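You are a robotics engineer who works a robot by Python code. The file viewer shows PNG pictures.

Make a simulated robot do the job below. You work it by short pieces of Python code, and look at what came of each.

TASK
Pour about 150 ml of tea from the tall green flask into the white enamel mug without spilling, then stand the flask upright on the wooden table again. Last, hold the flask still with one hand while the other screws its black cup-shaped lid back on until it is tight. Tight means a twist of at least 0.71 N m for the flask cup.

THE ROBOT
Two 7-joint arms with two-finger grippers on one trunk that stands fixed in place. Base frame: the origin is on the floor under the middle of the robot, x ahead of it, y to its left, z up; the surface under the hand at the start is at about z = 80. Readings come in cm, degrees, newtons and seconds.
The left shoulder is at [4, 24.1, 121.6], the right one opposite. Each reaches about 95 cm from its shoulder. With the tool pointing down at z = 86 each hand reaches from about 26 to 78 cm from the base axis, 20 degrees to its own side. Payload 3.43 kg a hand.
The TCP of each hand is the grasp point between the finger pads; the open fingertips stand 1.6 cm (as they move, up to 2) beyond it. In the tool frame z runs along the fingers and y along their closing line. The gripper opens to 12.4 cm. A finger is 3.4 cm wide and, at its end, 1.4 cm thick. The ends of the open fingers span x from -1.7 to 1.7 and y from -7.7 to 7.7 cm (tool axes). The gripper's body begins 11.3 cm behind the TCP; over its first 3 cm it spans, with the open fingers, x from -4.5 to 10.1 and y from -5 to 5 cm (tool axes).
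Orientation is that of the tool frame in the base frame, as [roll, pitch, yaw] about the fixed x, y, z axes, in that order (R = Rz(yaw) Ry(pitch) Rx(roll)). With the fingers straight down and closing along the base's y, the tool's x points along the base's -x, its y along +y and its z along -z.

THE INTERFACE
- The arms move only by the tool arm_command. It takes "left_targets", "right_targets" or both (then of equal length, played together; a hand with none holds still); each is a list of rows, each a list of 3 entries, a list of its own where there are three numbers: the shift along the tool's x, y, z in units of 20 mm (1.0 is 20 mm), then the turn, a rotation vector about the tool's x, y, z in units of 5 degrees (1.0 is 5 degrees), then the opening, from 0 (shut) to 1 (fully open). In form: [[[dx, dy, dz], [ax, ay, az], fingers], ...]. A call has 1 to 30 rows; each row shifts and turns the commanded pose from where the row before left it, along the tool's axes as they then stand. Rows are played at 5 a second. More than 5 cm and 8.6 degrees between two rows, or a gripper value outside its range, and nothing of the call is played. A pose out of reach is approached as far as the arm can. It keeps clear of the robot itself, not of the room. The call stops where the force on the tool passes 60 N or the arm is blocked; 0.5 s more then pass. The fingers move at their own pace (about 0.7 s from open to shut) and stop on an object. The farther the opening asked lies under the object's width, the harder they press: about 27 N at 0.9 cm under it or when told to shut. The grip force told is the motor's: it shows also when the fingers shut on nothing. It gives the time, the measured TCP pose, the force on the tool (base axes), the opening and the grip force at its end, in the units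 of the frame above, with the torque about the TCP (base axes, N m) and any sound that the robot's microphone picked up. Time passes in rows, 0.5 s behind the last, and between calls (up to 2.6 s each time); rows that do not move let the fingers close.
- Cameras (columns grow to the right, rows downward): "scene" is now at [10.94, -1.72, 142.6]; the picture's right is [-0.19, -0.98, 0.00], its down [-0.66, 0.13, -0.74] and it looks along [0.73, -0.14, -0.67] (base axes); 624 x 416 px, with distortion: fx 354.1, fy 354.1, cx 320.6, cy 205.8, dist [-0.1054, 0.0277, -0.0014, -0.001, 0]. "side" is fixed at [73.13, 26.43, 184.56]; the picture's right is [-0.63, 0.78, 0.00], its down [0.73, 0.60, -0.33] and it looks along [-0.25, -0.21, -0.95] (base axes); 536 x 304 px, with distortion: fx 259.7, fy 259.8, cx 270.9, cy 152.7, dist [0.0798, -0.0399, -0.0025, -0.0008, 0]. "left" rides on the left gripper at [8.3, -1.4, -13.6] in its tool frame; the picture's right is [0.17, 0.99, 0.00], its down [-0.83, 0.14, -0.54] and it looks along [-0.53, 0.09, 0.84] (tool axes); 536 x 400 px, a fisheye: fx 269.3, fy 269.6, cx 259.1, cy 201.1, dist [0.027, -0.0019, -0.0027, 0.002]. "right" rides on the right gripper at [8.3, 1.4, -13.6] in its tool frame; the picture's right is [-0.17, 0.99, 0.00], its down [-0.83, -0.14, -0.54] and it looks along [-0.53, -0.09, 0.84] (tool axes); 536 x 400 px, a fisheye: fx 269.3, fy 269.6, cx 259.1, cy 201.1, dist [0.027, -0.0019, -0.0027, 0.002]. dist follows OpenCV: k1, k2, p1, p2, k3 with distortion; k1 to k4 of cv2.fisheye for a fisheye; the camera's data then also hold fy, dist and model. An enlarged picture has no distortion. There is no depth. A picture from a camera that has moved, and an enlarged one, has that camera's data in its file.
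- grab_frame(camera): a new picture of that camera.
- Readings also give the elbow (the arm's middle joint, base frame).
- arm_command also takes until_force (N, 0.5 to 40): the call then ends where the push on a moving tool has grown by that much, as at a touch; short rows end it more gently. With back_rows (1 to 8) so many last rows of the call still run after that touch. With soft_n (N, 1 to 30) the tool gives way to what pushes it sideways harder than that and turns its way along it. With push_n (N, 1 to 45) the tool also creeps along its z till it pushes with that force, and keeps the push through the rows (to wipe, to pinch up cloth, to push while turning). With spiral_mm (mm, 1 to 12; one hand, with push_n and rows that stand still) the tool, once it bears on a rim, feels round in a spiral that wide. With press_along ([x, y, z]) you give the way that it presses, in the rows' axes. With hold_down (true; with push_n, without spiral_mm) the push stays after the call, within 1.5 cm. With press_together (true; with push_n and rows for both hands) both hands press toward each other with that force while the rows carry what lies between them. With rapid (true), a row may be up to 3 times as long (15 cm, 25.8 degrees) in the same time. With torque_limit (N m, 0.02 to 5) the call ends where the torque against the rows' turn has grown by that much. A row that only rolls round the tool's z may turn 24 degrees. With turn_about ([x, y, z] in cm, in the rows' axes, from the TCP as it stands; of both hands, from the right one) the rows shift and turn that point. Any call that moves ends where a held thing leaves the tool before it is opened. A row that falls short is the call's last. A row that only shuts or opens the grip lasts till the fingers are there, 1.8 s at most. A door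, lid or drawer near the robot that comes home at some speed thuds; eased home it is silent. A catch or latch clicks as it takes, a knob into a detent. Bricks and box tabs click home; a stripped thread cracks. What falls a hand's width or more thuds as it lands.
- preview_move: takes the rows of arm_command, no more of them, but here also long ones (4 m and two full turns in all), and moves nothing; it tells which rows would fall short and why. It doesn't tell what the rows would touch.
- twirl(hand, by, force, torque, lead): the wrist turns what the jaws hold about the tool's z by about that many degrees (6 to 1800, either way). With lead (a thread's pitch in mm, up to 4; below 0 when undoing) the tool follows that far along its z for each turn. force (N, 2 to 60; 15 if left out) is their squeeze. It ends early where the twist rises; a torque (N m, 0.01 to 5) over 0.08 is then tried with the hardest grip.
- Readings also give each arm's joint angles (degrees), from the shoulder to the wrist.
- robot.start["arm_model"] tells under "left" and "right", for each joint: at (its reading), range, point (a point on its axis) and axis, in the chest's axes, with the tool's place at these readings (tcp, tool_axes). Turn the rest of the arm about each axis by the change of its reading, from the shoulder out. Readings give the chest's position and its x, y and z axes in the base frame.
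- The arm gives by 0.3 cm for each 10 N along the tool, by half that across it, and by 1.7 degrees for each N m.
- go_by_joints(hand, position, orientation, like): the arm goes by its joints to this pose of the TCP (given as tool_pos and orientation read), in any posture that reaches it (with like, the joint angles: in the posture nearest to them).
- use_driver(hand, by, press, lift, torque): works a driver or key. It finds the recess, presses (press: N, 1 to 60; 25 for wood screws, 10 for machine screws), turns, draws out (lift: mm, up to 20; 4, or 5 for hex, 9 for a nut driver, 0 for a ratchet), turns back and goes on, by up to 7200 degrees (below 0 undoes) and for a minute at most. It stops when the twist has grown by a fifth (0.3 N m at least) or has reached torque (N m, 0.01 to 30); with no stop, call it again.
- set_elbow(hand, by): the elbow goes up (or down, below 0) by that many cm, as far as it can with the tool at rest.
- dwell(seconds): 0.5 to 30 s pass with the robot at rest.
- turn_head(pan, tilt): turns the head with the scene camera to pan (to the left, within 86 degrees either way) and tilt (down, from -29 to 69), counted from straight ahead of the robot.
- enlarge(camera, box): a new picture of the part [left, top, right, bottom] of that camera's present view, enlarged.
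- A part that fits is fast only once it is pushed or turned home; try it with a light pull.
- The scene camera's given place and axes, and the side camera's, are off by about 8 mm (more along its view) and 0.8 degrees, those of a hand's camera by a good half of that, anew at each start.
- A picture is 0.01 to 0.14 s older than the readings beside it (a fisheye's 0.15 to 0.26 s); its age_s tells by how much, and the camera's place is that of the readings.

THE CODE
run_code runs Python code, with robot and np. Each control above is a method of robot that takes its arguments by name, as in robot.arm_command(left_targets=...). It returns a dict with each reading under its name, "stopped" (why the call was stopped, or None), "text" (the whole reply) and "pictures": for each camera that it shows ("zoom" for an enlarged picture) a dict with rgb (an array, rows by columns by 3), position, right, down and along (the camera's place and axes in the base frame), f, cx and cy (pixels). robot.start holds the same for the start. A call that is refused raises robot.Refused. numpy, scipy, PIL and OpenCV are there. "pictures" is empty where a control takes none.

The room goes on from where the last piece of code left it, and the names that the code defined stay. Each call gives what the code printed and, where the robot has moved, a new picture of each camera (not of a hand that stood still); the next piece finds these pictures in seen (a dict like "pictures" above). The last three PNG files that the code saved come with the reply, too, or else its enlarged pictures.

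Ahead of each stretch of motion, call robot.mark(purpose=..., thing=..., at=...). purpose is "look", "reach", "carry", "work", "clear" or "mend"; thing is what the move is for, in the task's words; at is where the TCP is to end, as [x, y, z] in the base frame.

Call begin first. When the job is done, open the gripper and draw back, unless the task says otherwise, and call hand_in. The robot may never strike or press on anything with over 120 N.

Request:
begin()

```text
The code runs in /workdir/runs/start0.
time_s: 0.0
left_tool_pos: [28.88, 17.96, 123.33]
left_orientation: [-179.8, -0.1, -174.8]
left_wrist_force: [0.7, -0.4, -0.8]
left_torque: [0.0, 0.01, 0.01]
left_width: 12.42
left_gripper_force: 0.0
left_joint angles: [116.3, 46.8, -66.7, 127.6, -101.7, 140.5, -136.8]
left_elbow: [27.69, 48.96, 134.79]
right_tool_pos: [32.79, -9.39, 127.36]
right_orientation: [180.0, 0.0, -174.8]
right_wrist_force: [0.8, 0.0, -0.2]
right_torque: [0.0, 0.0, 0.0]
right_width: 12.37
right_gripper_force: 0.0
right_joint angles: [119.2, 30.4, -69.3, 112.2, -106.1, 141.8, -146.6]
right_elbow: [32.41, -40.12, 138.58]
chest position: [0.03, 0.16, 121.55]
chest axes: [[1.0, 0.0, 0.0], [0.0, 1.0, 0.0], [0.0, 0.0, 1.0]]
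head pan, tilt: [-10.9, 42.4]
at 0 s; pictures: scene, right, left, side
```

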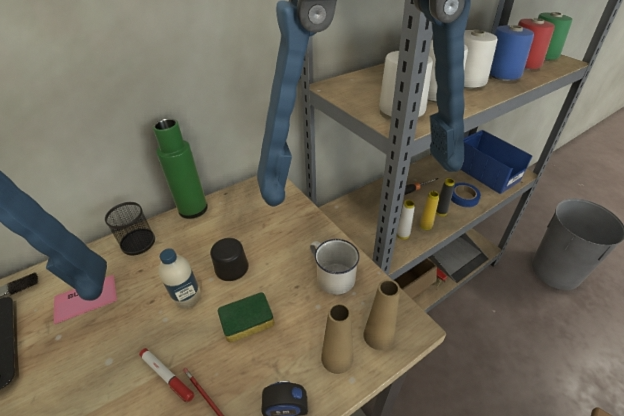

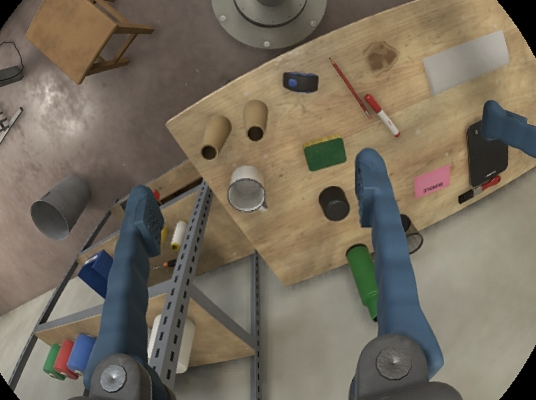

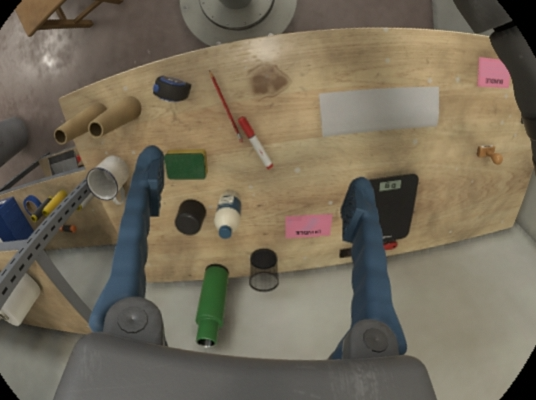

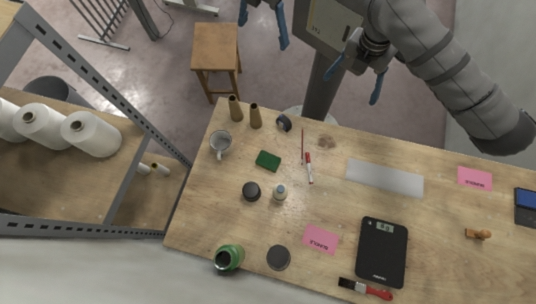

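```python
print(robot.start.keys())
print(robot.start['arm_model'])
for k,p in robot.start['pictures'].items(): print(k,{a:b for a,b in p.items() if a!='rgb'})
z1=robot.enlarge(camera='scene',box=[120,105,240,230])
z2=robot.enlarge(camera='scene',box=[195,225,265,290])
z3=robot.enlarge(camera='scene',box=[295,225,375,305])
print(z1['text'])
print({a:b for a,b in z1['pictures']['zoom'].items() if a!='rgb'})
```

```text
dict_keys(['stopped', 'text', 'time_s', 'left_tool_pos', 'left_orientation', 'left_wrist_force', 'left_torque', 'left_width', 'left_gripper_force', 'left_joint angles', 'left_elbow', 'right_tool_pos', 'right_orientation', 'right_wrist_force', 'right_torque', 'right_width', 'right_gripper_force', 'right_joint angles', 'right_elbow', 'chest position', 'chest axes', 'head pan, tilt', 'pictures', 'arm_model'])
{'left': {'at': [116.31, 46.82, -66.65, 127.62, -101.72, 140.52, -136.76], 'range': [[-66.0, 170.0], [-23.0, 147.0], [-147.0, 147.0], [2.0, 144.0], [-164.0, 164.0], [-164.0, 164.0], [-172.0, 172.0]], 'point': [[4.0, 16.83, 0.0], [4.0, 24.12, 0.0], [10.74, 32.14, 3.33], [27.79, 48.87, 13.14], [29.71, 39.44, 18.67], [28.85, 18.11, 26.16], [28.85, 18.1, 20.66]], 'axis': [[0.0, -1.0, 0.0], [-0.4432, 0.0, 0.8964], [-0.6134, -0.7292, -0.3033], [0.666, -0.2712, -0.6949], [0.0381, 0.9427, -0.3313], [0.5336, 0.6838, 0.4976], [0.0012, 0.0028, 1.0]], 'slides': [False, False, False, False, False, False, False], 'tcp': [28.82, 18.04, 1.66], 'tool_axes': [[-0.9958, -0.0914, 0.0015], [-0.0914, 0.9958, -0.0027], [-0.0012, -0.0028, -1.0]]}, 'right': {'at': [119.24, 30.37, -69.31, 112.23, -106.1, 141.79, -146.57], 'range': [[-66.0, 170.0], [-23.0, 147.0], [-147.0, 147.0], [2.0, 144.0], [-164.0, 164.0], [-164.0, 164.0], [-172.0, 172.0]], 'point': [[4.0, -16.84, 0.0], [4.0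, -24.13, 0.0], [12.27, -29.68, 4.63], [32.32, -40.12, 17.12], [34.12, -30.64, 22.6], [32.7, -9.4, 30.28], [32.7, -9.4, 24.78]], 'axis': [[0.0, -1.0, 0.0], [0.4885, 0.0, -0.8726], [0.7529, -0.5055, 0.4215], [-0.6128, -0.3048, 0.7291], [-0.0626, 0.9384, 0.3398], [-0.5395, 0.6779, -0.4995], [-0.0004, 0.0008, -1.0]], 'slides': [False, False, False, False, False, False, False], 'tcp': [32.7, -9.39, 5.78], 'tool_axes': [[-0.996, -0.0888, 0.0003], [-0.0888, 0.9961, 0.0008], [-0.0004, 0.0008, -1.0]]}}
scene {'position': array([ 10.94,  -1.72, 142.6 ]), 'right': array([-0.1885, -0.9821,  0.    ]), 'down': array([-0.6617,  0.127 , -0.7389]), 'along': array([ 0.7257, -0.1393, -0.6738]), 'f': 354.1, 'cx': 320.6, 'cy': 205.8, 'fy': 354.1, 'dist': array([-0.1054,  0.0277, -0.0014, -0.001 ,  0.    ]), 'model': 'radial', 'age_s': 0.08}
right {'position': array([ 24.33,  -8.65, 141.05]), 'right': array([0.0787, 0.9969, 0.0011]), 'down': array([ 0.8393, -0.0669,  0.5396]), 'along': array([ 0.538 , -0.0415, -0.842 ]), 'f': 269.3, 'cx': 259.1, 'cy': 201.1, 'fy': 269.6, 'dist': array([ 0.027 , -0.0019, -0.0027,  0.002 ]), 'model': 'fisheye', 'age_s': 0.193}
left {'position': array([ 20.72,  15.87, 136.81]), 'right': array([-0.2541,  0.9672, -0.0017]), 'down': array([0.8161, 0.2154, 0.5362]), 'along': array([ 0.5189,  0.1349, -0.8441]), 'f': 269.3, 'cx': 259.1, 'cy': 201.1, 'fy': 269.6, 'dist': array([ 0.027 , -0.0019, -0.0027,  0.002 ]), 'model': 'fisheye', 'age_s': 0.212}
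side {'position': array([ 73.13,  26.43, 184.56]), 'right': array([-0.6315,  0.7753,  0.    ]), 'down': array([ 0.733 ,  0.5971, -0.3258]), 'along': array([-0.2526, -0.2057, -0.9454]), 'f': 259.7, 'cx': 270.9, 'cy': 152.7, 'fy': 259.8, 'dist': array([ 0.0798, -0.0399, -0.0025, -0.0008,  0.    ]), 'model': 'radial', 'age_s': 0.091}
3.19 times; it has an f, cx and cy of its own
{'position': array([ 10.94,  -1.72, 142.6 ]), 'right': array([-0.1885, -0.9821,  0.    ]), 'down': array([-0.6617,  0.127 , -0.7389]), 'along': array([ 0.7257, -0.1393, -0.6738]), 'f': 1128.9, 'cx': 773.4, 'cy': 333.4, 'age_s': 0.08}
at 0 s; pictures: 002_zoom.png, 003_zoom.png, 004_zoom.png
```

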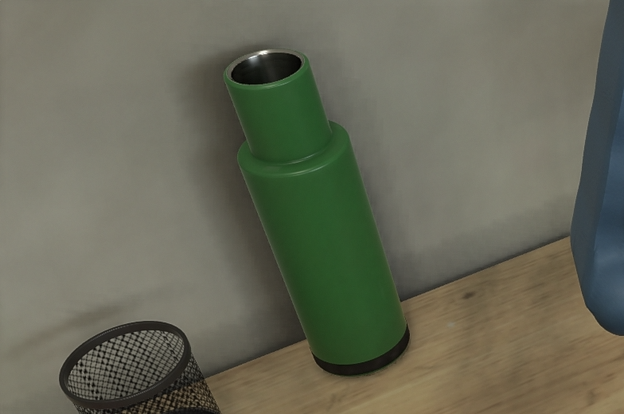

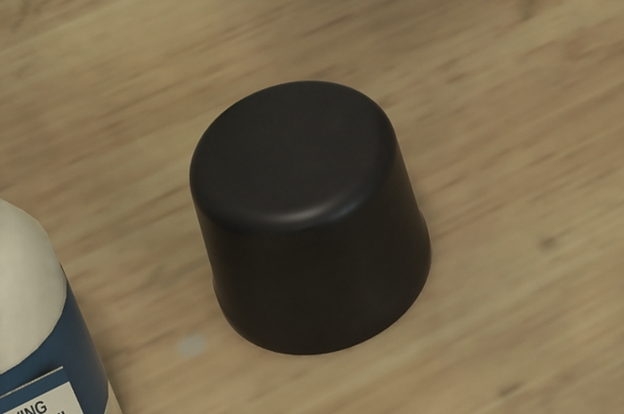

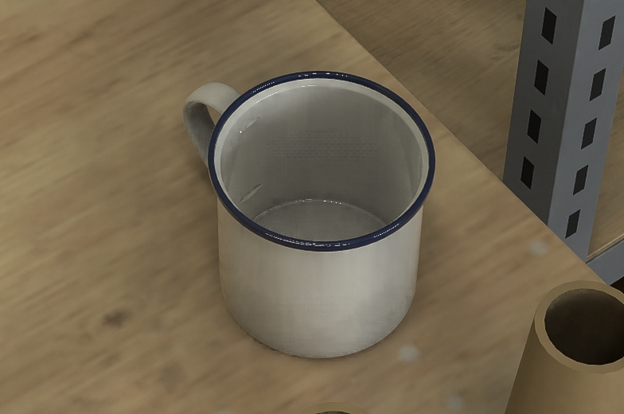

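```python
z4=robot.enlarge(camera='side',box=[200,235,260,285])
z5=robot.enlarge(camera='side',box=[228,172,298,212])
z6=robot.enlarge(camera='side',box=[190,118,255,168])
for z in (z2,z3,z4,z5,z6): print(z['text'],{a:b for a,b in z['pictures']['zoom'].items() if a in('f','cx','cy')}, z['pictures']['zoom']['rgb'].shape)
```

```text
6.21 times; it has an f, cx and cy of its own {'f': 2197.8, 'cx': 881.8, 'cy': -119.5} (414, 624, 3)
5.10 times; it has an f, cx and cy of its own {'f': 1804.9, 'cx': 237.5, 'cy': -98.2} (414, 624, 3)
6.26 times; it has an f, cx and cy of its own {'f': 1625.1, 'cx': 520.5, 'cy': -509.8} (306, 536, 3)
7.67 times; it has an f, cx and cy of its own {'f': 1992.8, 'cx': 328.0, 'cy': -147.7} (306, 536, 3)
6.14 times; it has an f, cx and cy of its own {'f': 1594.5, 'cx': 562.9, 'cy': 212.4} (306, 536, 3)
at 0 s; pictures: 005_zoom.png, 006_zoom.png, 007_zoom.png
```

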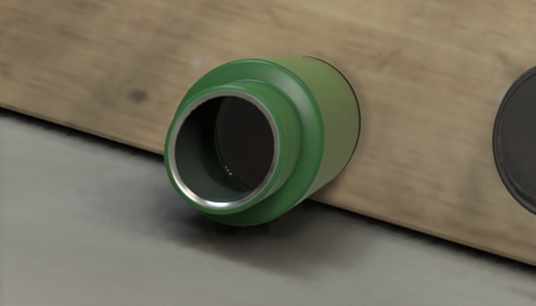

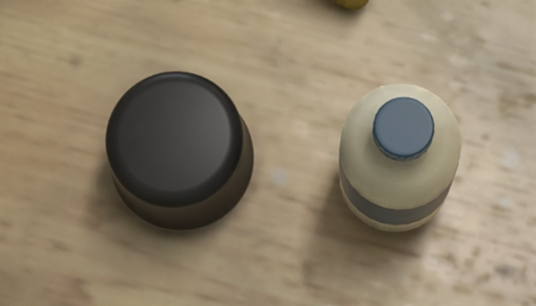

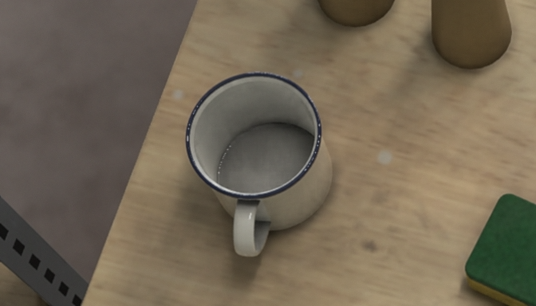

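```python
z7=robot.enlarge(camera='left',box=[160,255,265,355])
z8=robot.enlarge(camera='right',box=[305,180,365,228])
z9=robot.enlarge(camera='right',box=[215,160,285,220])
for z in (z7,z8,z9): print(z['text'],{a:b for a,b in z['pictures']['zoom'].items() if a !='rgb'}, z['pictures']['zoom']['rgb'].shape)
```

```text
4.27 times; it has an f, cx and cy of its own {'position': array([ 20.72,  15.87, 136.81]), 'right': array([-0.2541,  0.9672, -0.0017]), 'down': array([0.8161, 0.2154, 0.5362]), 'along': array([ 0.5189,  0.1349, -0.8441]), 'f': 1151.2, 'cx': 501.4, 'cy': -233.0, 'age_s': 0.212} (536, 536, 3)
7.42 times; it has an f, cx and cy of its own {'position': array([ 24.33,  -8.65, 141.05]), 'right': array([0.0787, 0.9969, 0.0011]), 'down': array([ 0.8393, -0.0669,  0.5396]), 'along': array([ 0.538 , -0.0415, -0.842 ]), 'f': 1999.5, 'cx': -318.5, 'cy': 245.2, 'age_s': 0.193} (536, 536, 3)
7.42 times; it has an f, cx and cy of its own {'position': array([ 24.33,  -8.65, 141.05]), 'right': array([0.0787, 0.9969, 0.0011]), 'down': array([ 0.8393, -0.0669,  0.5396]), 'along': array([ 0.538 , -0.0415, -0.842 ]), 'f': 1999.5, 'cx': 336.9, 'cy': 351.5, 'age_s': 0.193} (536, 536, 3)
at 0 s; pictures: 008_zoom.png, 009_zoom.png, 010_zoom.png
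```

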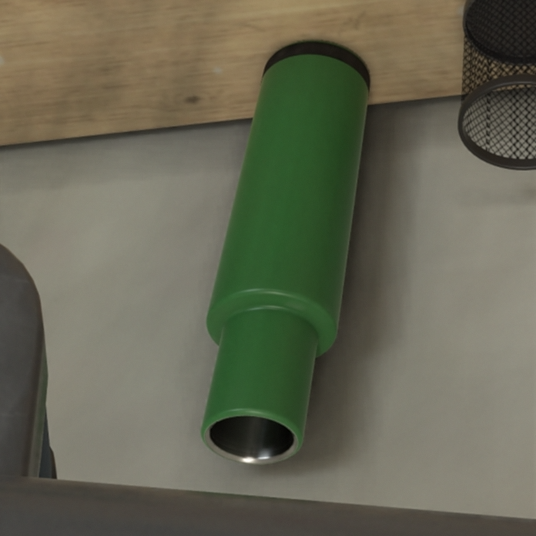

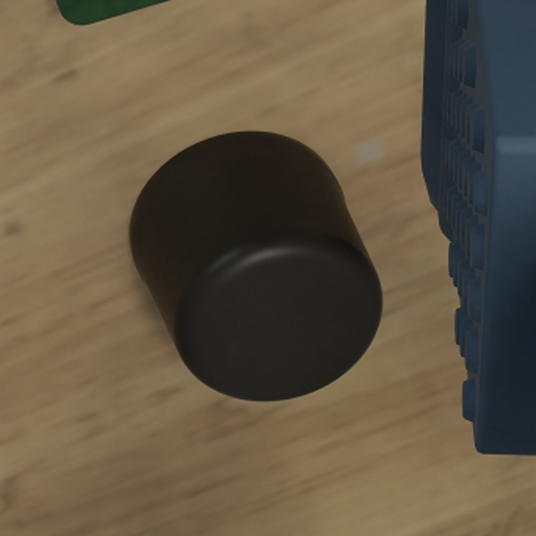

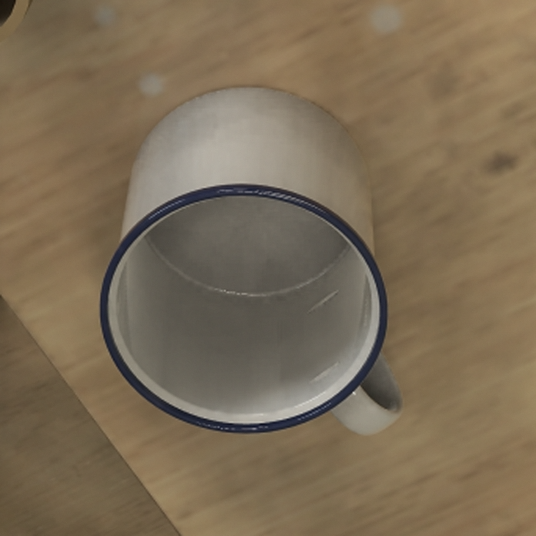

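```python
import cv2
from scipy.spatial.transform import Rotation as Rot
from scipy.optimize import least_squares
from PIL import Image, ImageDraw
np.set_printoptions(precision=2,suppress=True,linewidth=150)
def Z(z): return z['pictures']['zoom']
def camR(p): return np.array([p['right'],p['down'],p['along']])
def ray(p,u,v):
    K=np.array([[p['f'],0,p['cx']],[0,p.get('fy',p['f']),p['cy']],[0,0,1.]])
    pt=np.array([[[u,v]]],float)
    if p.get('model')=='fisheye': x,y=cv2.fisheye.undistortPoints(pt,K,np.array(p['dist'],float))[0,0]
    elif p.get('model')=='radial': x,y=cv2.undistortPoints(pt,K,np.array(p['dist'],float))[0,0]
    else: x,y=(u-p['cx'])/p['f'],(v-p['cy'])/p['f']
    d=camR(p).T@np.array([x,y,1.]); return np.array(p['position'],float),d/np.linalg.norm(d)
def proj(p,P):
    P=np.atleast_2d(np.array(P,float)); Q=(P-p['position'])@camR(p).T
    K=np.array([[p['f'],0,p['cx']],[0,p.get('fy',p['f']),p['cy']],[0,0,1.]])
    if p.get('model')=='fisheye': return cv2.fisheye.projectPoints(Q[None],np.zeros(3),np.zeros(3),K,np.array(p['dist'],float))[0][0]
    if p.get('model')=='radial': return cv2.projectPoints(Q,np.zeros(3),np.zeros(3),K,np.array(p['dist'],float))[0][:,0]
    return Q[:,:2]/Q[:,2:]*p['f']+[p['cx'],p['cy']]
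def onz(p,u,v,z):
    o,d=ray(p,u,v); return o+d*(z-o[2])/d[2]
def tri(obs):
    A=np.zeros((3,3));b=np.zeros(3);rs=[ray(*o) for o in obs]
    for o,d in rs:
        M=np.eye(3)-np.outer(d,d);A+=M;b+=M@o
    P=np.linalg.solve(A,b)
    return P,[round(float(np.linalg.norm(np.cross(P-o,d))),2) for o,d in rs]
print('flask mouth',tri([(Z(z1),266,68),(Z(z4),223,149),(Z(z7),252,436)]))
print('lid top',tri([(Z(z2),293,152),(Z(z5),175,138),(Z(z8),279,322)]))
print('mug rim',tri([(Z(z3),322,160),(Z(z6),254,135),(Z(z9),243,308)]))
print('spot by lid',tri([(Z(z2),191,346),(Z(z5),279,177),(Z(z8),369,153)]))
print('knot',tri([(Z(z3),115,319),(Z(z6),369,246),(Z(z9),500,160)]))
print('spot',tri([(Z(z3),408,353),(Z(z6),297,74),(Z(z9),151,84)]))
S=robot.start['pictures']
for n,uv in dict(c1=(280,174),c2=(445,335),e=(0,277),f=(350,415)).items(): print(n,onz(S['scene'],*uv,80))
for n,uv in dict(c1=(164,243),c2=(218,97),e=(340,302),f=(535,168)).items(): print(n,onz(S['side'],*uv,80))
for k in S: Image.fromarray(S[k]['rgb']).resize((S[k]['rgb'].shape[1]*2,S[k]['rgb'].shape[0]*2),Image.LANCZOS).save(f's_{k}.png')
```

```text
flask mouth (array([ 84.96,  18.89, 104.29]), [0.25, 0.33, 0.11])
lid top (array([63.41,  8.53, 85.74]), [0.67, 0.15, 0.77])
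mug rim (array([ 55.94, -13.86,  87.28]), [0.68, 0.16, 0.8])
spot by lid (array([60.87, 13.07, 79.4 ]), [0.72, 0.14, 0.8])
knot (array([55.56, -5.26, 79.34]), [0.68, 0.16, 0.76])
spot (array([ 49.91, -16.3 ,  82.69]), [1.05, 0.28, 1.07])
c1 [94.1  -5.63 80.  ]
c2 [ 37.83 -31.12  80.  ]
e [68.25 61.98 80.  ]
f [27.72 -9.84 80.  ]
c1 [98.19 -4.71 80.  ]
c2 [ 39.62 -31.95  80.  ]
e [72.74 57.26 80.  ]
f [-16.67  90.35  80.  ]
at 0 s; pictures: s_right.png, s_left.png, s_side.png
```

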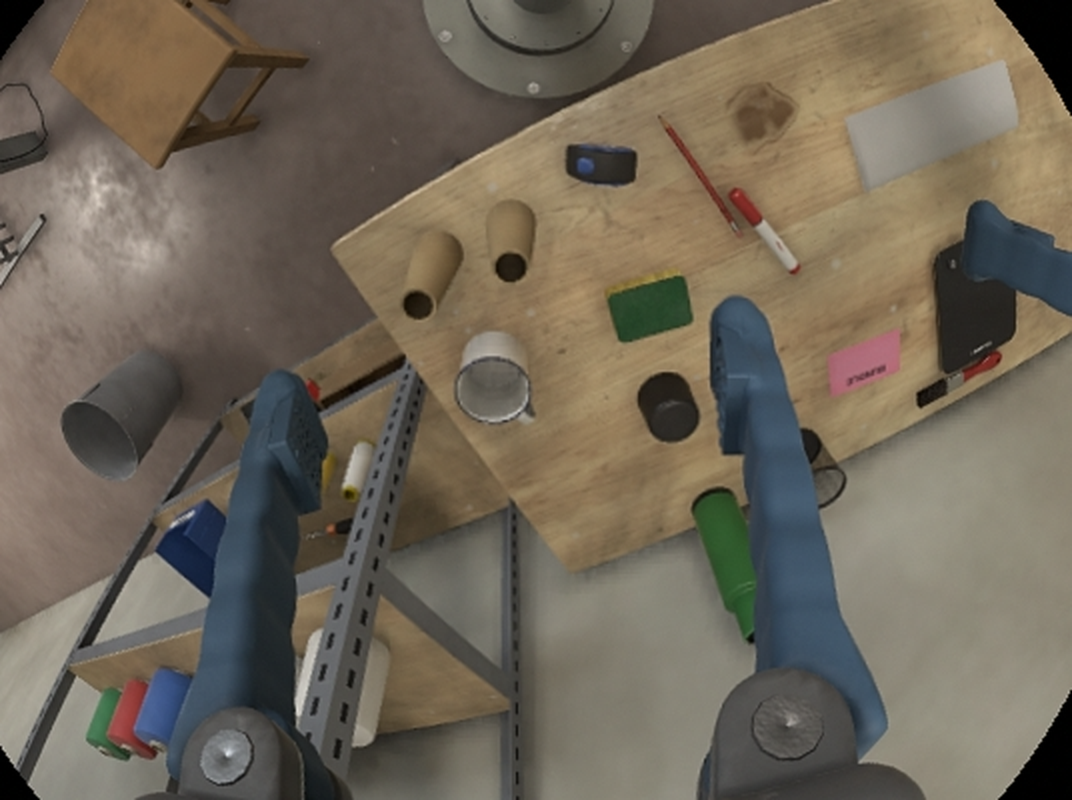

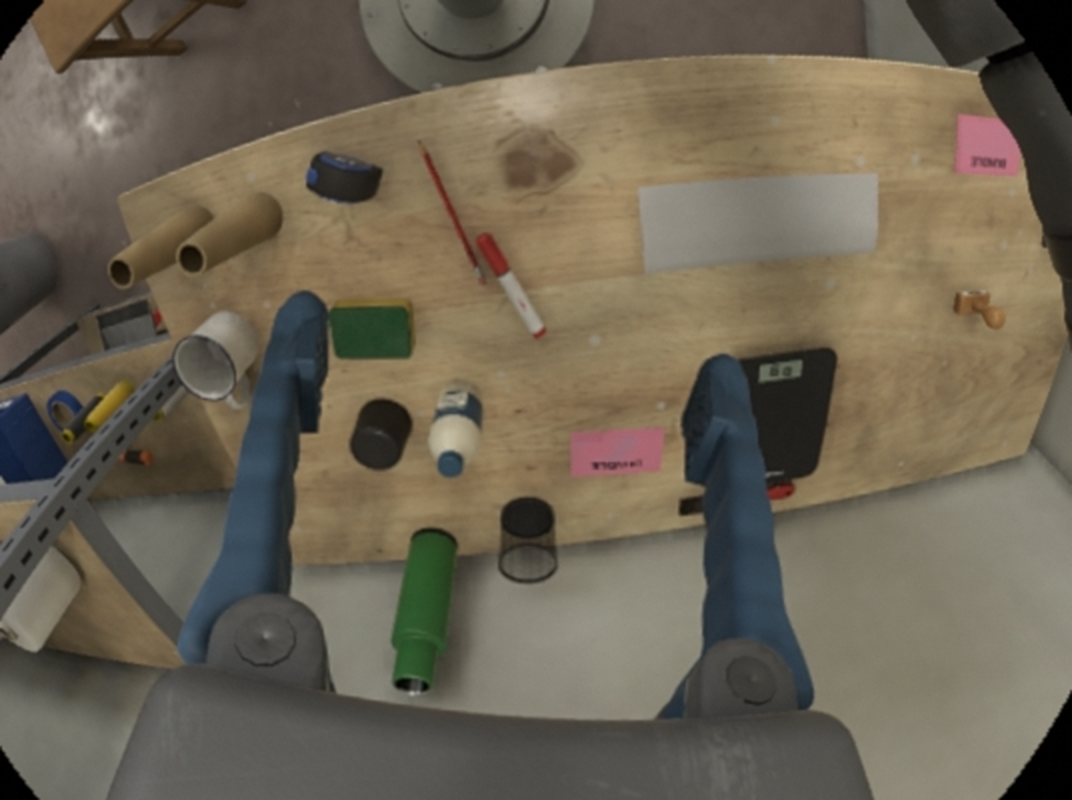

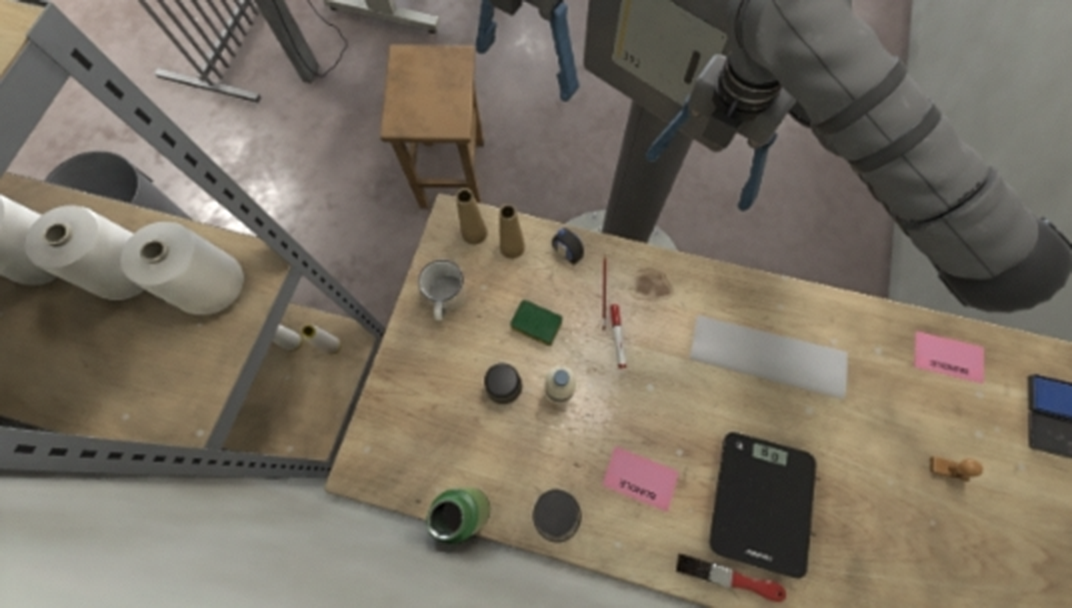

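```python
xs=np.arange(10,100,0.1); ys=np.arange(-35,85,0.1)
GX,GY=np.meshgrid(xs[::-1],ys[::-1],indexing='ij')
def grid(z): return np.stack([GX,GY,np.full_like(GX,z)],-1)
def zooms(cam,boxes): return [Z(robot.enlarge(camera=cam,box=[int(v) for v in b])) for b in boxes]
def boxes(x0,y0,x1,y1,w,h):
    return [(x,y,x+w,y+h) for y in np.linspace(y0,y1-h,int(np.ceil((y1-y0)/h))) for x in np.linspace(x0,x1-w,int(np.ceil((x1-x0)/w)))]
ZS={'scene':zooms('scene',boxes(0,170,450,415,150,100)),
    'side':zooms('side',boxes(160,95,500,303,100,57)),
    'left':zooms('left',boxes(55,25,480,285,110,110)),
    'right':zooms('right',boxes(165,10,510,290,110,110))}
def mosaic(zs,z=80):
    G=grid(z); out=np.zeros(GX.shape+(3,),np.uint8); best=np.zeros(GX.shape)
    for p in zs:
        Q=(G-p['position'])@camR(p).T
        u=Q[...,0]/Q[...,2]*p['f']+p['cx']; v=Q[...,1]/Q[...,2]*p['f']+p['cy']
        h,w=p['rgb'].shape[:2]
        m=np.minimum(np.minimum(u,w-1-u),np.minimum(v,h-1-v))
        im=cv2.remap(p['rgb'],u.astype(np.float32),v.astype(np.float32),cv2.INTER_LINEAR)
        s=(m>best)&(Q[...,2]>0); out[s]=im[s]; best[s]=m[s]
    return out
MO={k:mosaic(v) for k,v in ZS.items()}
Image.fromarray(np.vstack([np.hstack([MO['scene'],MO['side']]),np.hstack([MO['left'],MO['right']])])).resize((1800,1350),Image.LANCZOS).save('mo.png')
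```

```text
at 0 s; pictures: mo.png
```

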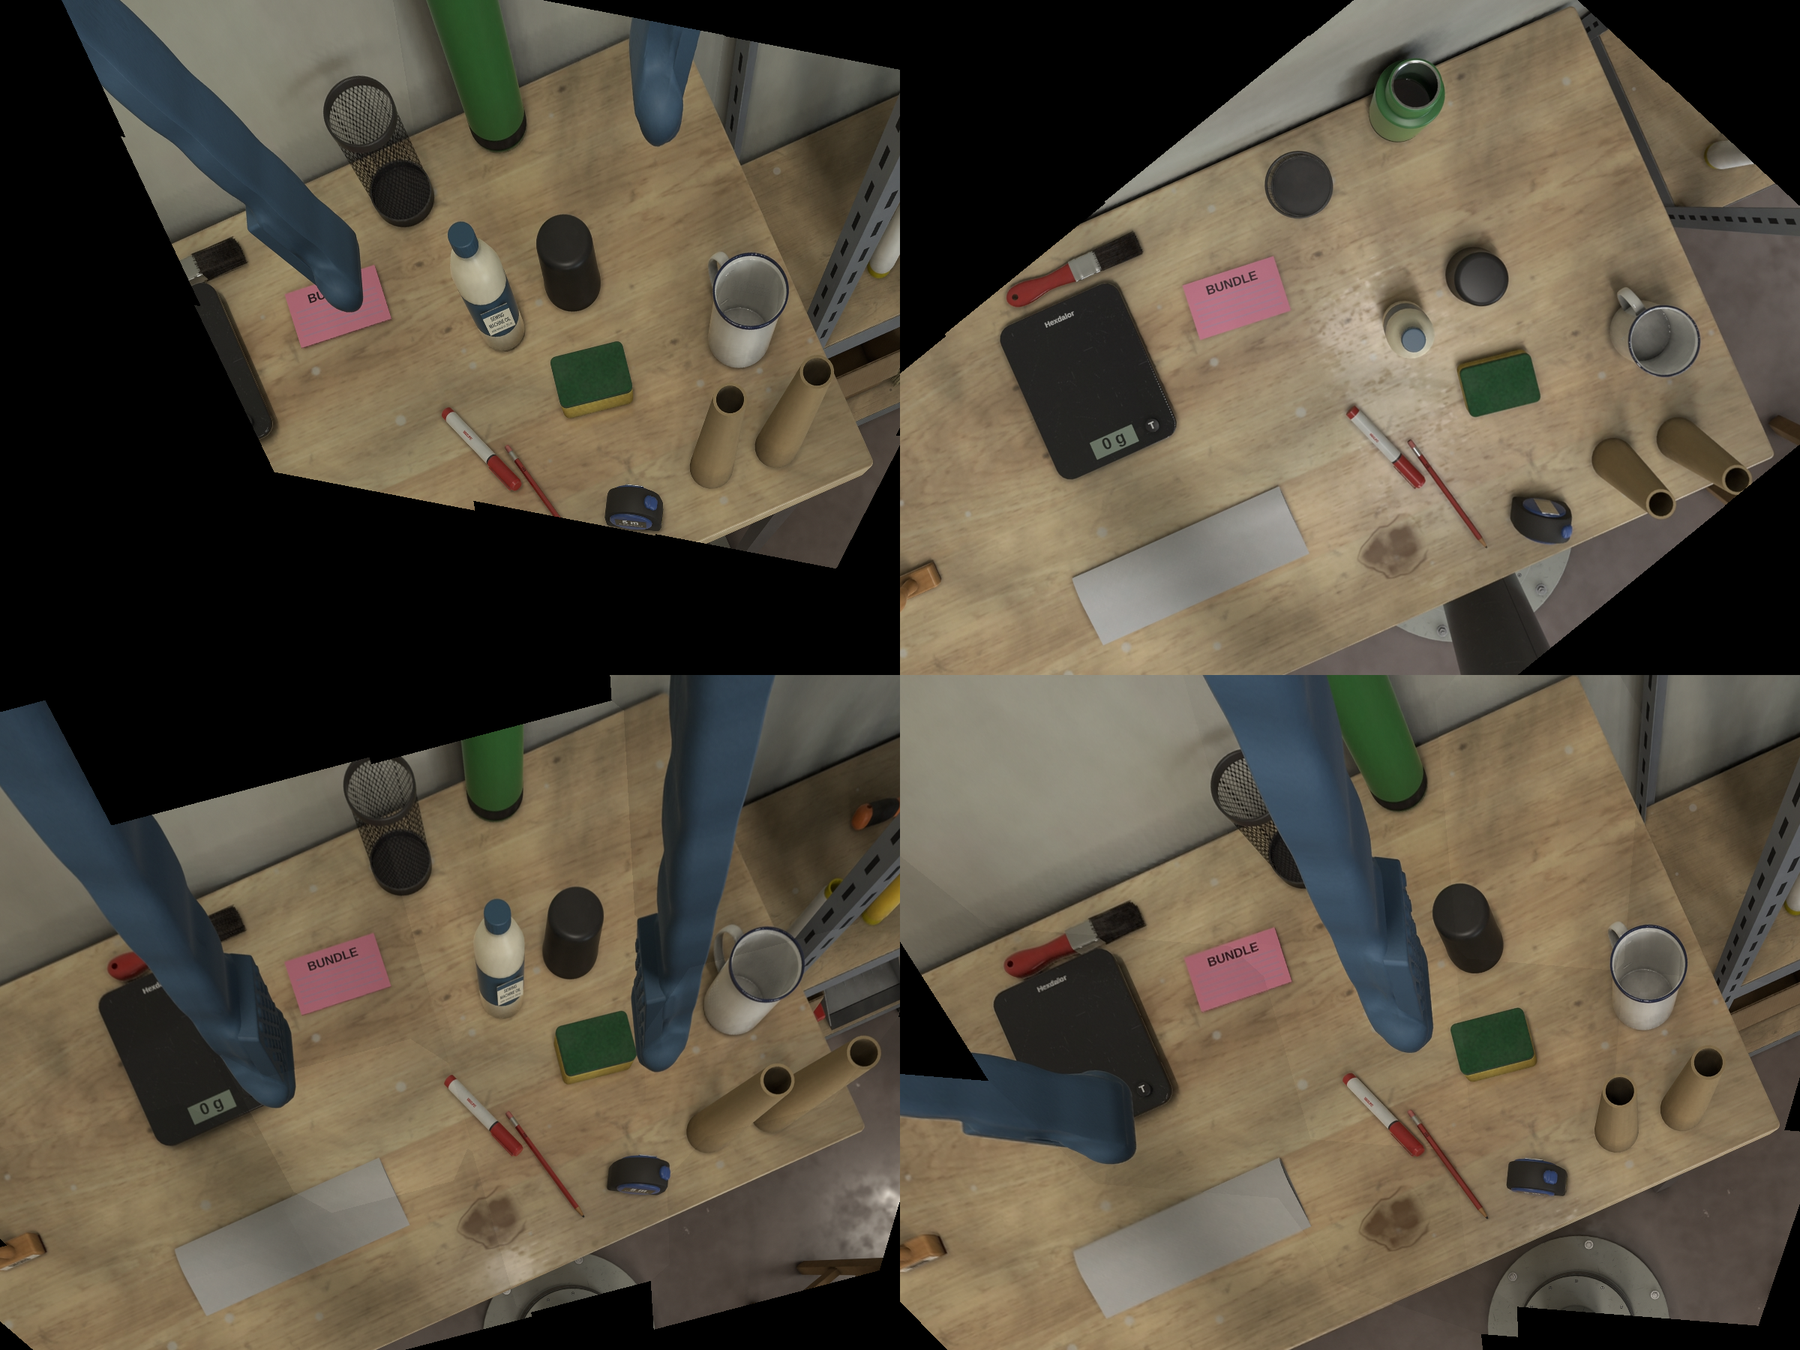

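```python
def hp(im):
    g=np.log(cv2.cvtColor(im,cv2.COLOR_RGB2GRAY).astype(np.float32)+5)
    return cv2.GaussianBlur(g,(0,0),1.2)-cv2.GaussianBlur(g,(0,0),7)
def wood(im):
    h=cv2.cvtColor(im,cv2.COLOR_RGB2HSV); return (h[...,0]>10)&(h[...,0]<28)&(h[...,2]>85)&(h[...,1]>30)
def match(A,B,r=30,s=45,step=25,th=0.65):
    a,b=hp(A),hp(B); wa,wb=wood(A),wood(B); out=[]
    for i in range(r+s,A.shape[0]-r-s,step):
        for j in range(r+s,A.shape[1]-r-s,step):
            if wa[i-r:i+r,j-r:j+r].mean()<0.995: continue
            c=cv2.matchTemplate(b[i-r-s:i+r+s,j-r-s:j+r+s],a[i-r:i+r,j-r:j+r],cv2.TM_CCOEFF_NORMED)
            _,m,_,(x,y)=cv2.minMaxLoc(c)
            if m<th or min(x,y)<1 or max(x,y)>2*s-1: continue
            dx=(c[y,x-1]-c[y,x+1])/(2*(c[y,x-1]-2*m+c[y,x+1])); dy=(c[y-1,x]-c[y+1,x])/(2*(c[y-1,x]-2*m+c[y+1,x]))
            I,J=i+y-s,j+x-s
            if wb[I-r:I+r,J-r:J+r].mean()<0.995: continue
            out.append((xs[-1]-0.1*i,ys[-1]-0.1*j,xs[-1]-0.1*(I+dy),ys[-1]-0.1*(J+dx)))
    return np.array(out)
names=['scene','side','left','right']
MM={(a,b):match(MO[a],MO[b]) for i,a in enumerate(names) for b in names[i+1:]}
print({k:len(v) for k,v in MM.items()})
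def corr(p,c):
    # c: shift (3, in camera axes, cm), rot (3, camera axes, deg)
    q=dict(p); R=camR(p).T; q['position']=np.array(p['position'])+R@c[:3]
    R2=R@Rot.from_rotvec(np.radians(c[3:])).as_matrix(); q['right'],q['down'],q['along']=R2.T; return q
def replane(p,c,xy,z,z0=80):
    P=np.c_[xy,np.full(len(xy),z0)]; d=(P-p['position'])@camR(p).T
    q=corr(p,c); d=d@camR(q); return q['position']+d*((z-q['position'][2])/d[:,2:])
pts3=[[('scene',Z(z1),266,68),('side',Z(z4),223,149),('left',Z(z7),252,436)],[('scene',Z(z3),322,160),('side',Z(z6),254,135),('right',Z(z9),243,308)]]
sig=dict(scene=[.5,.5,.8,.5,.5,.5],side=[.5,.5,.8,.5,.5,.5],left=[.28,.28,.45,.28,.28,.28],right=[.28,.28,.45,.28,.28,.28])
def res(x):
    C={n:x[6*i:6*i+6] for i,n in enumerate(names)}; z=x[24]; r=[]
    for (a,b),m in MM.items():
        if len(m): 
            e=(replane(S[a],C[a],m[:,:2],z)-replane(S[b],C[b],m[:,2:],z))[:,:2].ravel()/0.05
            r.append(np.sign(e)*np.sqrt(np.log1p(e*e)))
    for o in pts3:
        rs=[(corr(p,C[n]),u,v) for n,p,u,v in o]; P,_=tri(rs)
        for q in rs:
            oo,d=ray(*q); r.append(np.cross(P-oo,d)/0.1)
    for n in names: r.append(C[n]/sig[n])
    r.append([(z-80)/0.6]); return np.concatenate(r)
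sol=least_squares(res,np.r_[np.zeros(24),80.])
CC={n:sol.x[6*i:6*i+6] for i,n in enumerate(names)}; ZT=sol.x[24]; print(CC,ZT)
for (a,b),m in MM.items():
    e=np.linalg.norm(replane(S[a],CC[a],m[:,:2],ZT)-replane(S[b],CC[b],m[:,2:],ZT),axis=1); print(a,b,np.median(e),np.percentile(e,90))
def T(obs): return tri([(corr(p,CC[n]),u,v) for n,p,u,v in obs])
for o in pts3: print(T(o))
print('lid',T([('scene',Z(z2),293,152),('side',Z(z5),175,138),('right',Z(z8),279,322)]))
```

```text
{('scene', 'side'): 124, ('scene', 'left'): 97, ('scene', 'right'): 145, ('side', 'left'): 212, ('side', 'right'): 228, ('left', 'right'): 169}
{'scene': array([ 0.41, -0.66,  1.54,  0.38, -0.74,  0.34]), 'side': array([ 0.08, -0.42,  1.27, -0.23, -0.02, -0.01]), 'left': array([-0.03,  0.21, -0.77, -0.41, -0.25,  0.05]), 'right': array([ 0.28, -0.41,  0.93, -0.16,  0.55,  0.45])} 81.08334952242551
scene side 0.031471658598048916 0.07633190032151449
scene left 0.028421444320277902 0.08288642646359336
scene right 0.03367353436834368 0.12150515535620922
side left 0.03232959840674123 0.09272842160982853
side right 0.033585073995590436 0.08450275330461893
left right 0.03282321449025028 0.08291499446557796
(array([ 84.25,  18.58, 105.85]), [0.02, 0.03, 0.03])
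(array([ 55.87, -13.07,  88.55]), [0.02, 0.01, 0.01])
lid (array([63.21,  8.68, 87.15]), [0.07, 0.1, 0.04])
at 0 s; pictures: none, as the robot has not moved
```

```python
def res(x):
    C={n:x[6*i:6*i+6] for i,n in enumerate(names)}; z=x[24]; r=[]
    sc=np.mean([(corr(S[n],C[n])['position'][2]-z)/(S[n]['position'][2]-80) for n in names])
    for (a,b),m in MM.items():
        e=(replane(S[a],C[a],m[:,:2],z)-replane(S[b],C[b],m[:,2:],z))[:,:2].ravel()/0.05/sc
        r.append(0.6*np.sign(e)*np.sqrt(np.log1p(e*e)))
    for o in pts3:
        rs=[(corr(p,C[n]),u,v) for n,p,u,v in o]; P,_=tri(rs)
        for q in rs:
            oo,d=ray(*q); r.append(np.cross(P-oo,d)/0.1)
    for n in names: r.append(C[n]/sig[n])
    r.append([(z-80)/0.6]); return np.concatenate(r)
sol=least_squares(res,np.r_[np.zeros(24),80.])
CC={n:sol.x[6*i:6*i+6] for i,n in enumerate(names)}; ZT=sol.x[24]; print(CC,ZT)
print(np.sqrt(np.diag(np.linalg.inv(sol.jac.T@sol.jac))))
for o in pts3: print(T(o))
print('lid',T([('scene',Z(z2),293,152),('side',Z(z5),175,138),('right',Z(z8),279,322)]))
def big(p,name,k=2): 
    Image.fromarray(p['rgb']).resize((p['rgb'].shape[1]*k,p['rgb'].shape[0]*k),Image.LANCZOS).save(name)
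big(Z(z4),'a.png',3)
im=Z(z4)['rgb'].astype(float); Image.fromarray((255*(im/255)**0.5).astype(np.uint8)).crop((140,40,380,240)).resize((1200,1000),Image.LANCZOS).save('a.png')
```

```text
{'scene': array([ 0.59, -0.62,  1.2 ,  0.38, -0.75,  0.31]), 'side': array([-0.09,  0.1 ,  0.05, -0.24, -0.04, -0.04]), 'left': array([ 0.21,  0.18, -0.91, -0.4 , -0.24,  0.02]), 'right': array([ 0.03, -0.36,  0.76, -0.15,  0.55,  0.42])} 80.11328975008017
[0.2  0.19 0.27 0.03 0.13 0.11 0.25 0.29 0.47 0.05 0.07 0.15 0.2  0.18 0.25 0.04 0.09 0.14 0.2  0.18 0.25 0.03 0.09 0.14 0.4 ]
(array([ 85.29,  18.87, 105.35]), [0.02, 0.03, 0.03])
(array([ 56.39, -13.39,  87.73]), [0.02, 0.01, 0.01])
lid (array([63.85,  8.77, 86.3 ]), [0.07, 0.1, 0.04])
at 0 s; pictures: a.png
```

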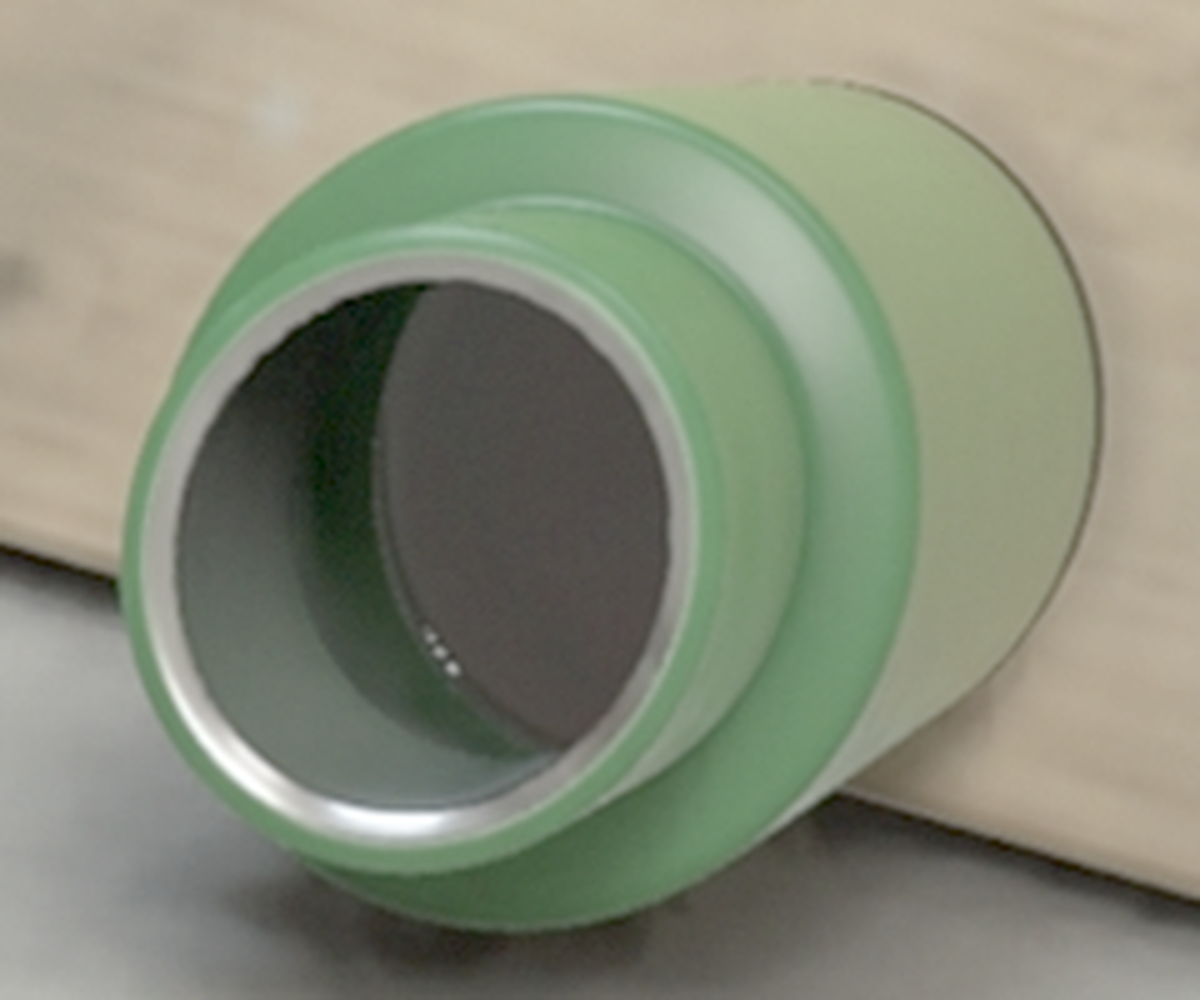

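```python
def circ(c,r,z,n=120): t=np.linspace(0,2*np.pi,n); return np.c_[c[0]+r*np.cos(t),c[1]+r*np.sin(t),np.full(n,z)]
def fitc(obs,c=None,z=None,x0=None):
    def un(x):
        cc=c if c is not None else x[:2]; zz=z if z is not None else x[3]; return cc,x[2],zz
    def f(x):
        cc,r,zz=un(x); return np.r_[[np.linalg.norm(onz(p,u,v,zz)[:2]-cc)-r for p,pts in obs for u,v in pts],1e-4*(x-x0)]
    s=least_squares(f,np.array(x0,float)); return un(s.x),np.abs(s.fun).max()
p1,p2,p3=[corr(Z(z),CC['scene']) for z in (z1,z2,z3)]
p4,p5,p6=[corr(Z(z),CC['side']) for z in (z4,z5,z6)]
p7=corr(Z(z7),CC['left']); p8,p9=[corr(Z(z),CC['right']) for z in (z8,z9)]
cv=lambda L:[(140+(u+.5)/5-.5,40+(v+.5)/5-.5) for u,v in L]
FC=np.array([85.29,18.87])
print('mouth in',fitc([(p4,cv([(177,560),(440,281),(670,520),(410,806),(250,370),(600,350),(600,718),(240,735)]))],z=105.3,x0=[85,19,2,105]))
print('mouth out',fitc([(p4,cv([(122,570),(440,224),(722,520),(410,875),(200,785),(620,790)]))],z=105.1,x0=[85,19,2,105]))
print('shoulder',fitc([(p4,cv([(550,94),(920,490),(530,932),(300,205),(800,200),(780,825)]))],c=FC,x0=[85,19,2,100]))
print('neck base',fitc([(p4,cv([(550,197),(805,470),(720,720),(720,270)]))],c=FC,x0=[85,19,2,100]))
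print('bottom',fitc([(p4,cv([(820,80),(1103,400),(1000,670),(1000,165)]))],c=FC,x0=[85,19,2,81]))
print('tea',fitc([(p4,cv([(425,290),(382,400),(380,500),(410,610),(470,695),(560,748)]))],c=FC,x0=[85,19,2,95]))
print('neck inner end',fitc([(p4,cv([(290,500),(320,630),(400,715),(520,758)]))],c=FC,x0=[85,19,2,95]))
print('bottom2',fitc([(p1,[(315,362),(350,376),(390,364),(410,335)]),(p7,[(263,75),(285,47),(318,40),(352,52),(370,80)])],z=ZT,x0=[85,19,3,80]))
print('mug rim out',fitc([(p3,[(208,165),(322,71),(436,160),(322,250)]),(p9,[(100,310),(243,184),(388,305),(245,433)]),(p6,[(186,140),(255,72),(322,130),(250,200)])],x0=[56,-13,4,88]))
print('mug rim in',fitc([(p3,[(222,165),(322,83),(423,160)]),(p9,[(118,310),(369,305),(245,415)])],z=87.5,x0=[56,-13,4,88]))
MC=np.array([56.39,-13.39])
print('mug floor',fitc([(p3,[(255,219),(285,204),(320,199),(355,206),(384,223)]),(p9,[(148,240),(185,279),(245,295),(305,284),(350,245)]),(p6,[(218,175),(235,137),(275,122),(310,135)])],c=MC,x0=[56,-13,4,80]))
print('mug base',fitc([(p3,[(225,305),(260,345),(320,358),(380,342),(412,300)]),(p9,[(140,155),(180,105),(250,87),(320,108),(360,155)])],c=MC,x0=[56,-13,4,80]))
print('lid base',fitc([(p2,[(214,295),(245,340),(305,354),(380,330),(425,280),(431,250)]),(p8,[(130,235),(160,168),(250,131),(310,150),(342,195)]),(p5,[(254,160),(235,208),(185,229),(135,213)])],z=ZT+.1,x0=[64,9,3,80]))
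LC=np.array([63.85,8.77])
def draw(p,curves,name,k=2):
    im=Image.fromarray(p['rgb']).resize((p['rgb'].shape[1]*k,p['rgb'].shape[0]*k),Image.LANCZOS); d=ImageDraw.Draw(im)
    for c in curves:
        for u,v in (proj(p,c)+.5)*k-.5: d.ellipse([u-.8,v-.8,u+.8,v+.8],fill=(255,0,0))
    im.save(name)
draw(p2,[circ(LC,3.65,ZT),circ(LC,3.3,85.9)],'a.png')
draw(p1,[circ(FC,3.7,ZT),circ(FC,3.7,98.8),circ(FC,2.7,105.2)],'b.png')
SC={n:corr(S[n],CC[n]) for n in names}
print('oil top',tri([(SC['scene'],168,255),(SC['side'],281,189),(SC['left'],225,232)]))
print('cone1',tri([(SC['scene'],339,313),(SC['side'],253.5,106),(SC['left'],95.5,129.5),(SC['right'],255,133)]))
print('cone2',tri([(SC['scene'],389,288),(SC['side'],232,97.5),(SC['left'],60,136.5),(SC['right'],209,152)]))
print('mesh top',tri([(SC['scene'],124,215),(SC['side'],278,257),(SC['left'],264,281)]))
print('table corner',tri([(SC['side'],164,245),(SC['right'],286,285.5)]),onz(SC['side'],345,301,ZT),tri([(SC['side'],219,97),(SC['right'],166,123)]))
print('shelf post',tri([(SC['scene'],404,146),(SC['right'],181,290),(SC['side'],153,129)]))
```

```text
mouth in ((array([85.23, 18.86]), np.float64(2.2198078093952085), 105.3), np.float64(0.024849266365574163))
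mouth out ((array([85.3 , 18.87]), np.float64(2.73721804284712), 105.1), np.float64(0.03091763161220573))
shoulder ((array([85.29, 18.87]), np.float64(3.7859671221296876), np.float64(98.81295512705053)), np.float64(0.05775316033563449))
neck base ((array([85.29, 18.87]), np.float64(2.8378488676342153), np.float64(99.97946832035036)), np.float64(0.07728174433859536))
bottom ((array([85.29, 18.87]), np.float64(3.8617138598070526), np.float64(80.84259259619968)), np.float64(0.026189209994713636))
tea ((array([85.29, 18.87]), np.float64(3.192730094699421), np.float64(89.44094102662518)), np.float64(0.08857076123289165))
neck inner end ((array([85.29, 18.87]), np.float64(2.182766066526458), np.float64(99.64032554930876)), np.float64(0.0736475921365689))
bottom2 ((array([85.61, 18.94]), np.float64(3.8487534846689138), np.float64(80.11328975008017)), np.float64(0.0818435737934955))
mug rim out ((array([ 56.44, -13.35]), np.float64(4.451896530314611), np.float64(87.92651155727722)), np.float64(0.08807842863822657))
mug rim in ((array([ 56.67, -13.44]), np.float64(3.9102612114432067), 87.5), np.float64(0.07381179682099281))
mug floor ((array([ 56.39, -13.39]), np.float64(3.8220681985167286), np.float64(80.59772525390657)), np.float64(0.09632623848107791))
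mug base ((array([ 56.39, -13.39]), np.float64(3.989647844784023), np.float64(80.19574551451386)), np.float64(0.1276091034889557))
lid base ((array([63.81,  8.8 ]), np.float64(3.7398046933956355), np.float64(80.21328975008016)), np.float64(0.09299687111534638))
oil top (array([57.56, 18.  , 93.48]), [0.15, 0.15, 0.15])
cone1 (array([39.34, -9.89, 95.42]), [0.09, 0.04, 0.05, 0.1])
cone2 (array([ 41.97, -18.45,  95.72]), [0.02, 0.1, 0.08, 0.08])
mesh top (array([75.48, 31.4 , 89.38]), [0.11, 0.09, 0.12])
table corner (array([99.34, -4.21, 79.53]), [0.15, 0.15]) [71.83 58.61 80.11] (array([ 39.71, -31.48,  79.25]), [0.16, 0.16])
shelf post (array([ 70.36, -29.28, 102.42]), [1.12, 0.57, 1.47])
at 0 s; pictures: a.png, b.png
```

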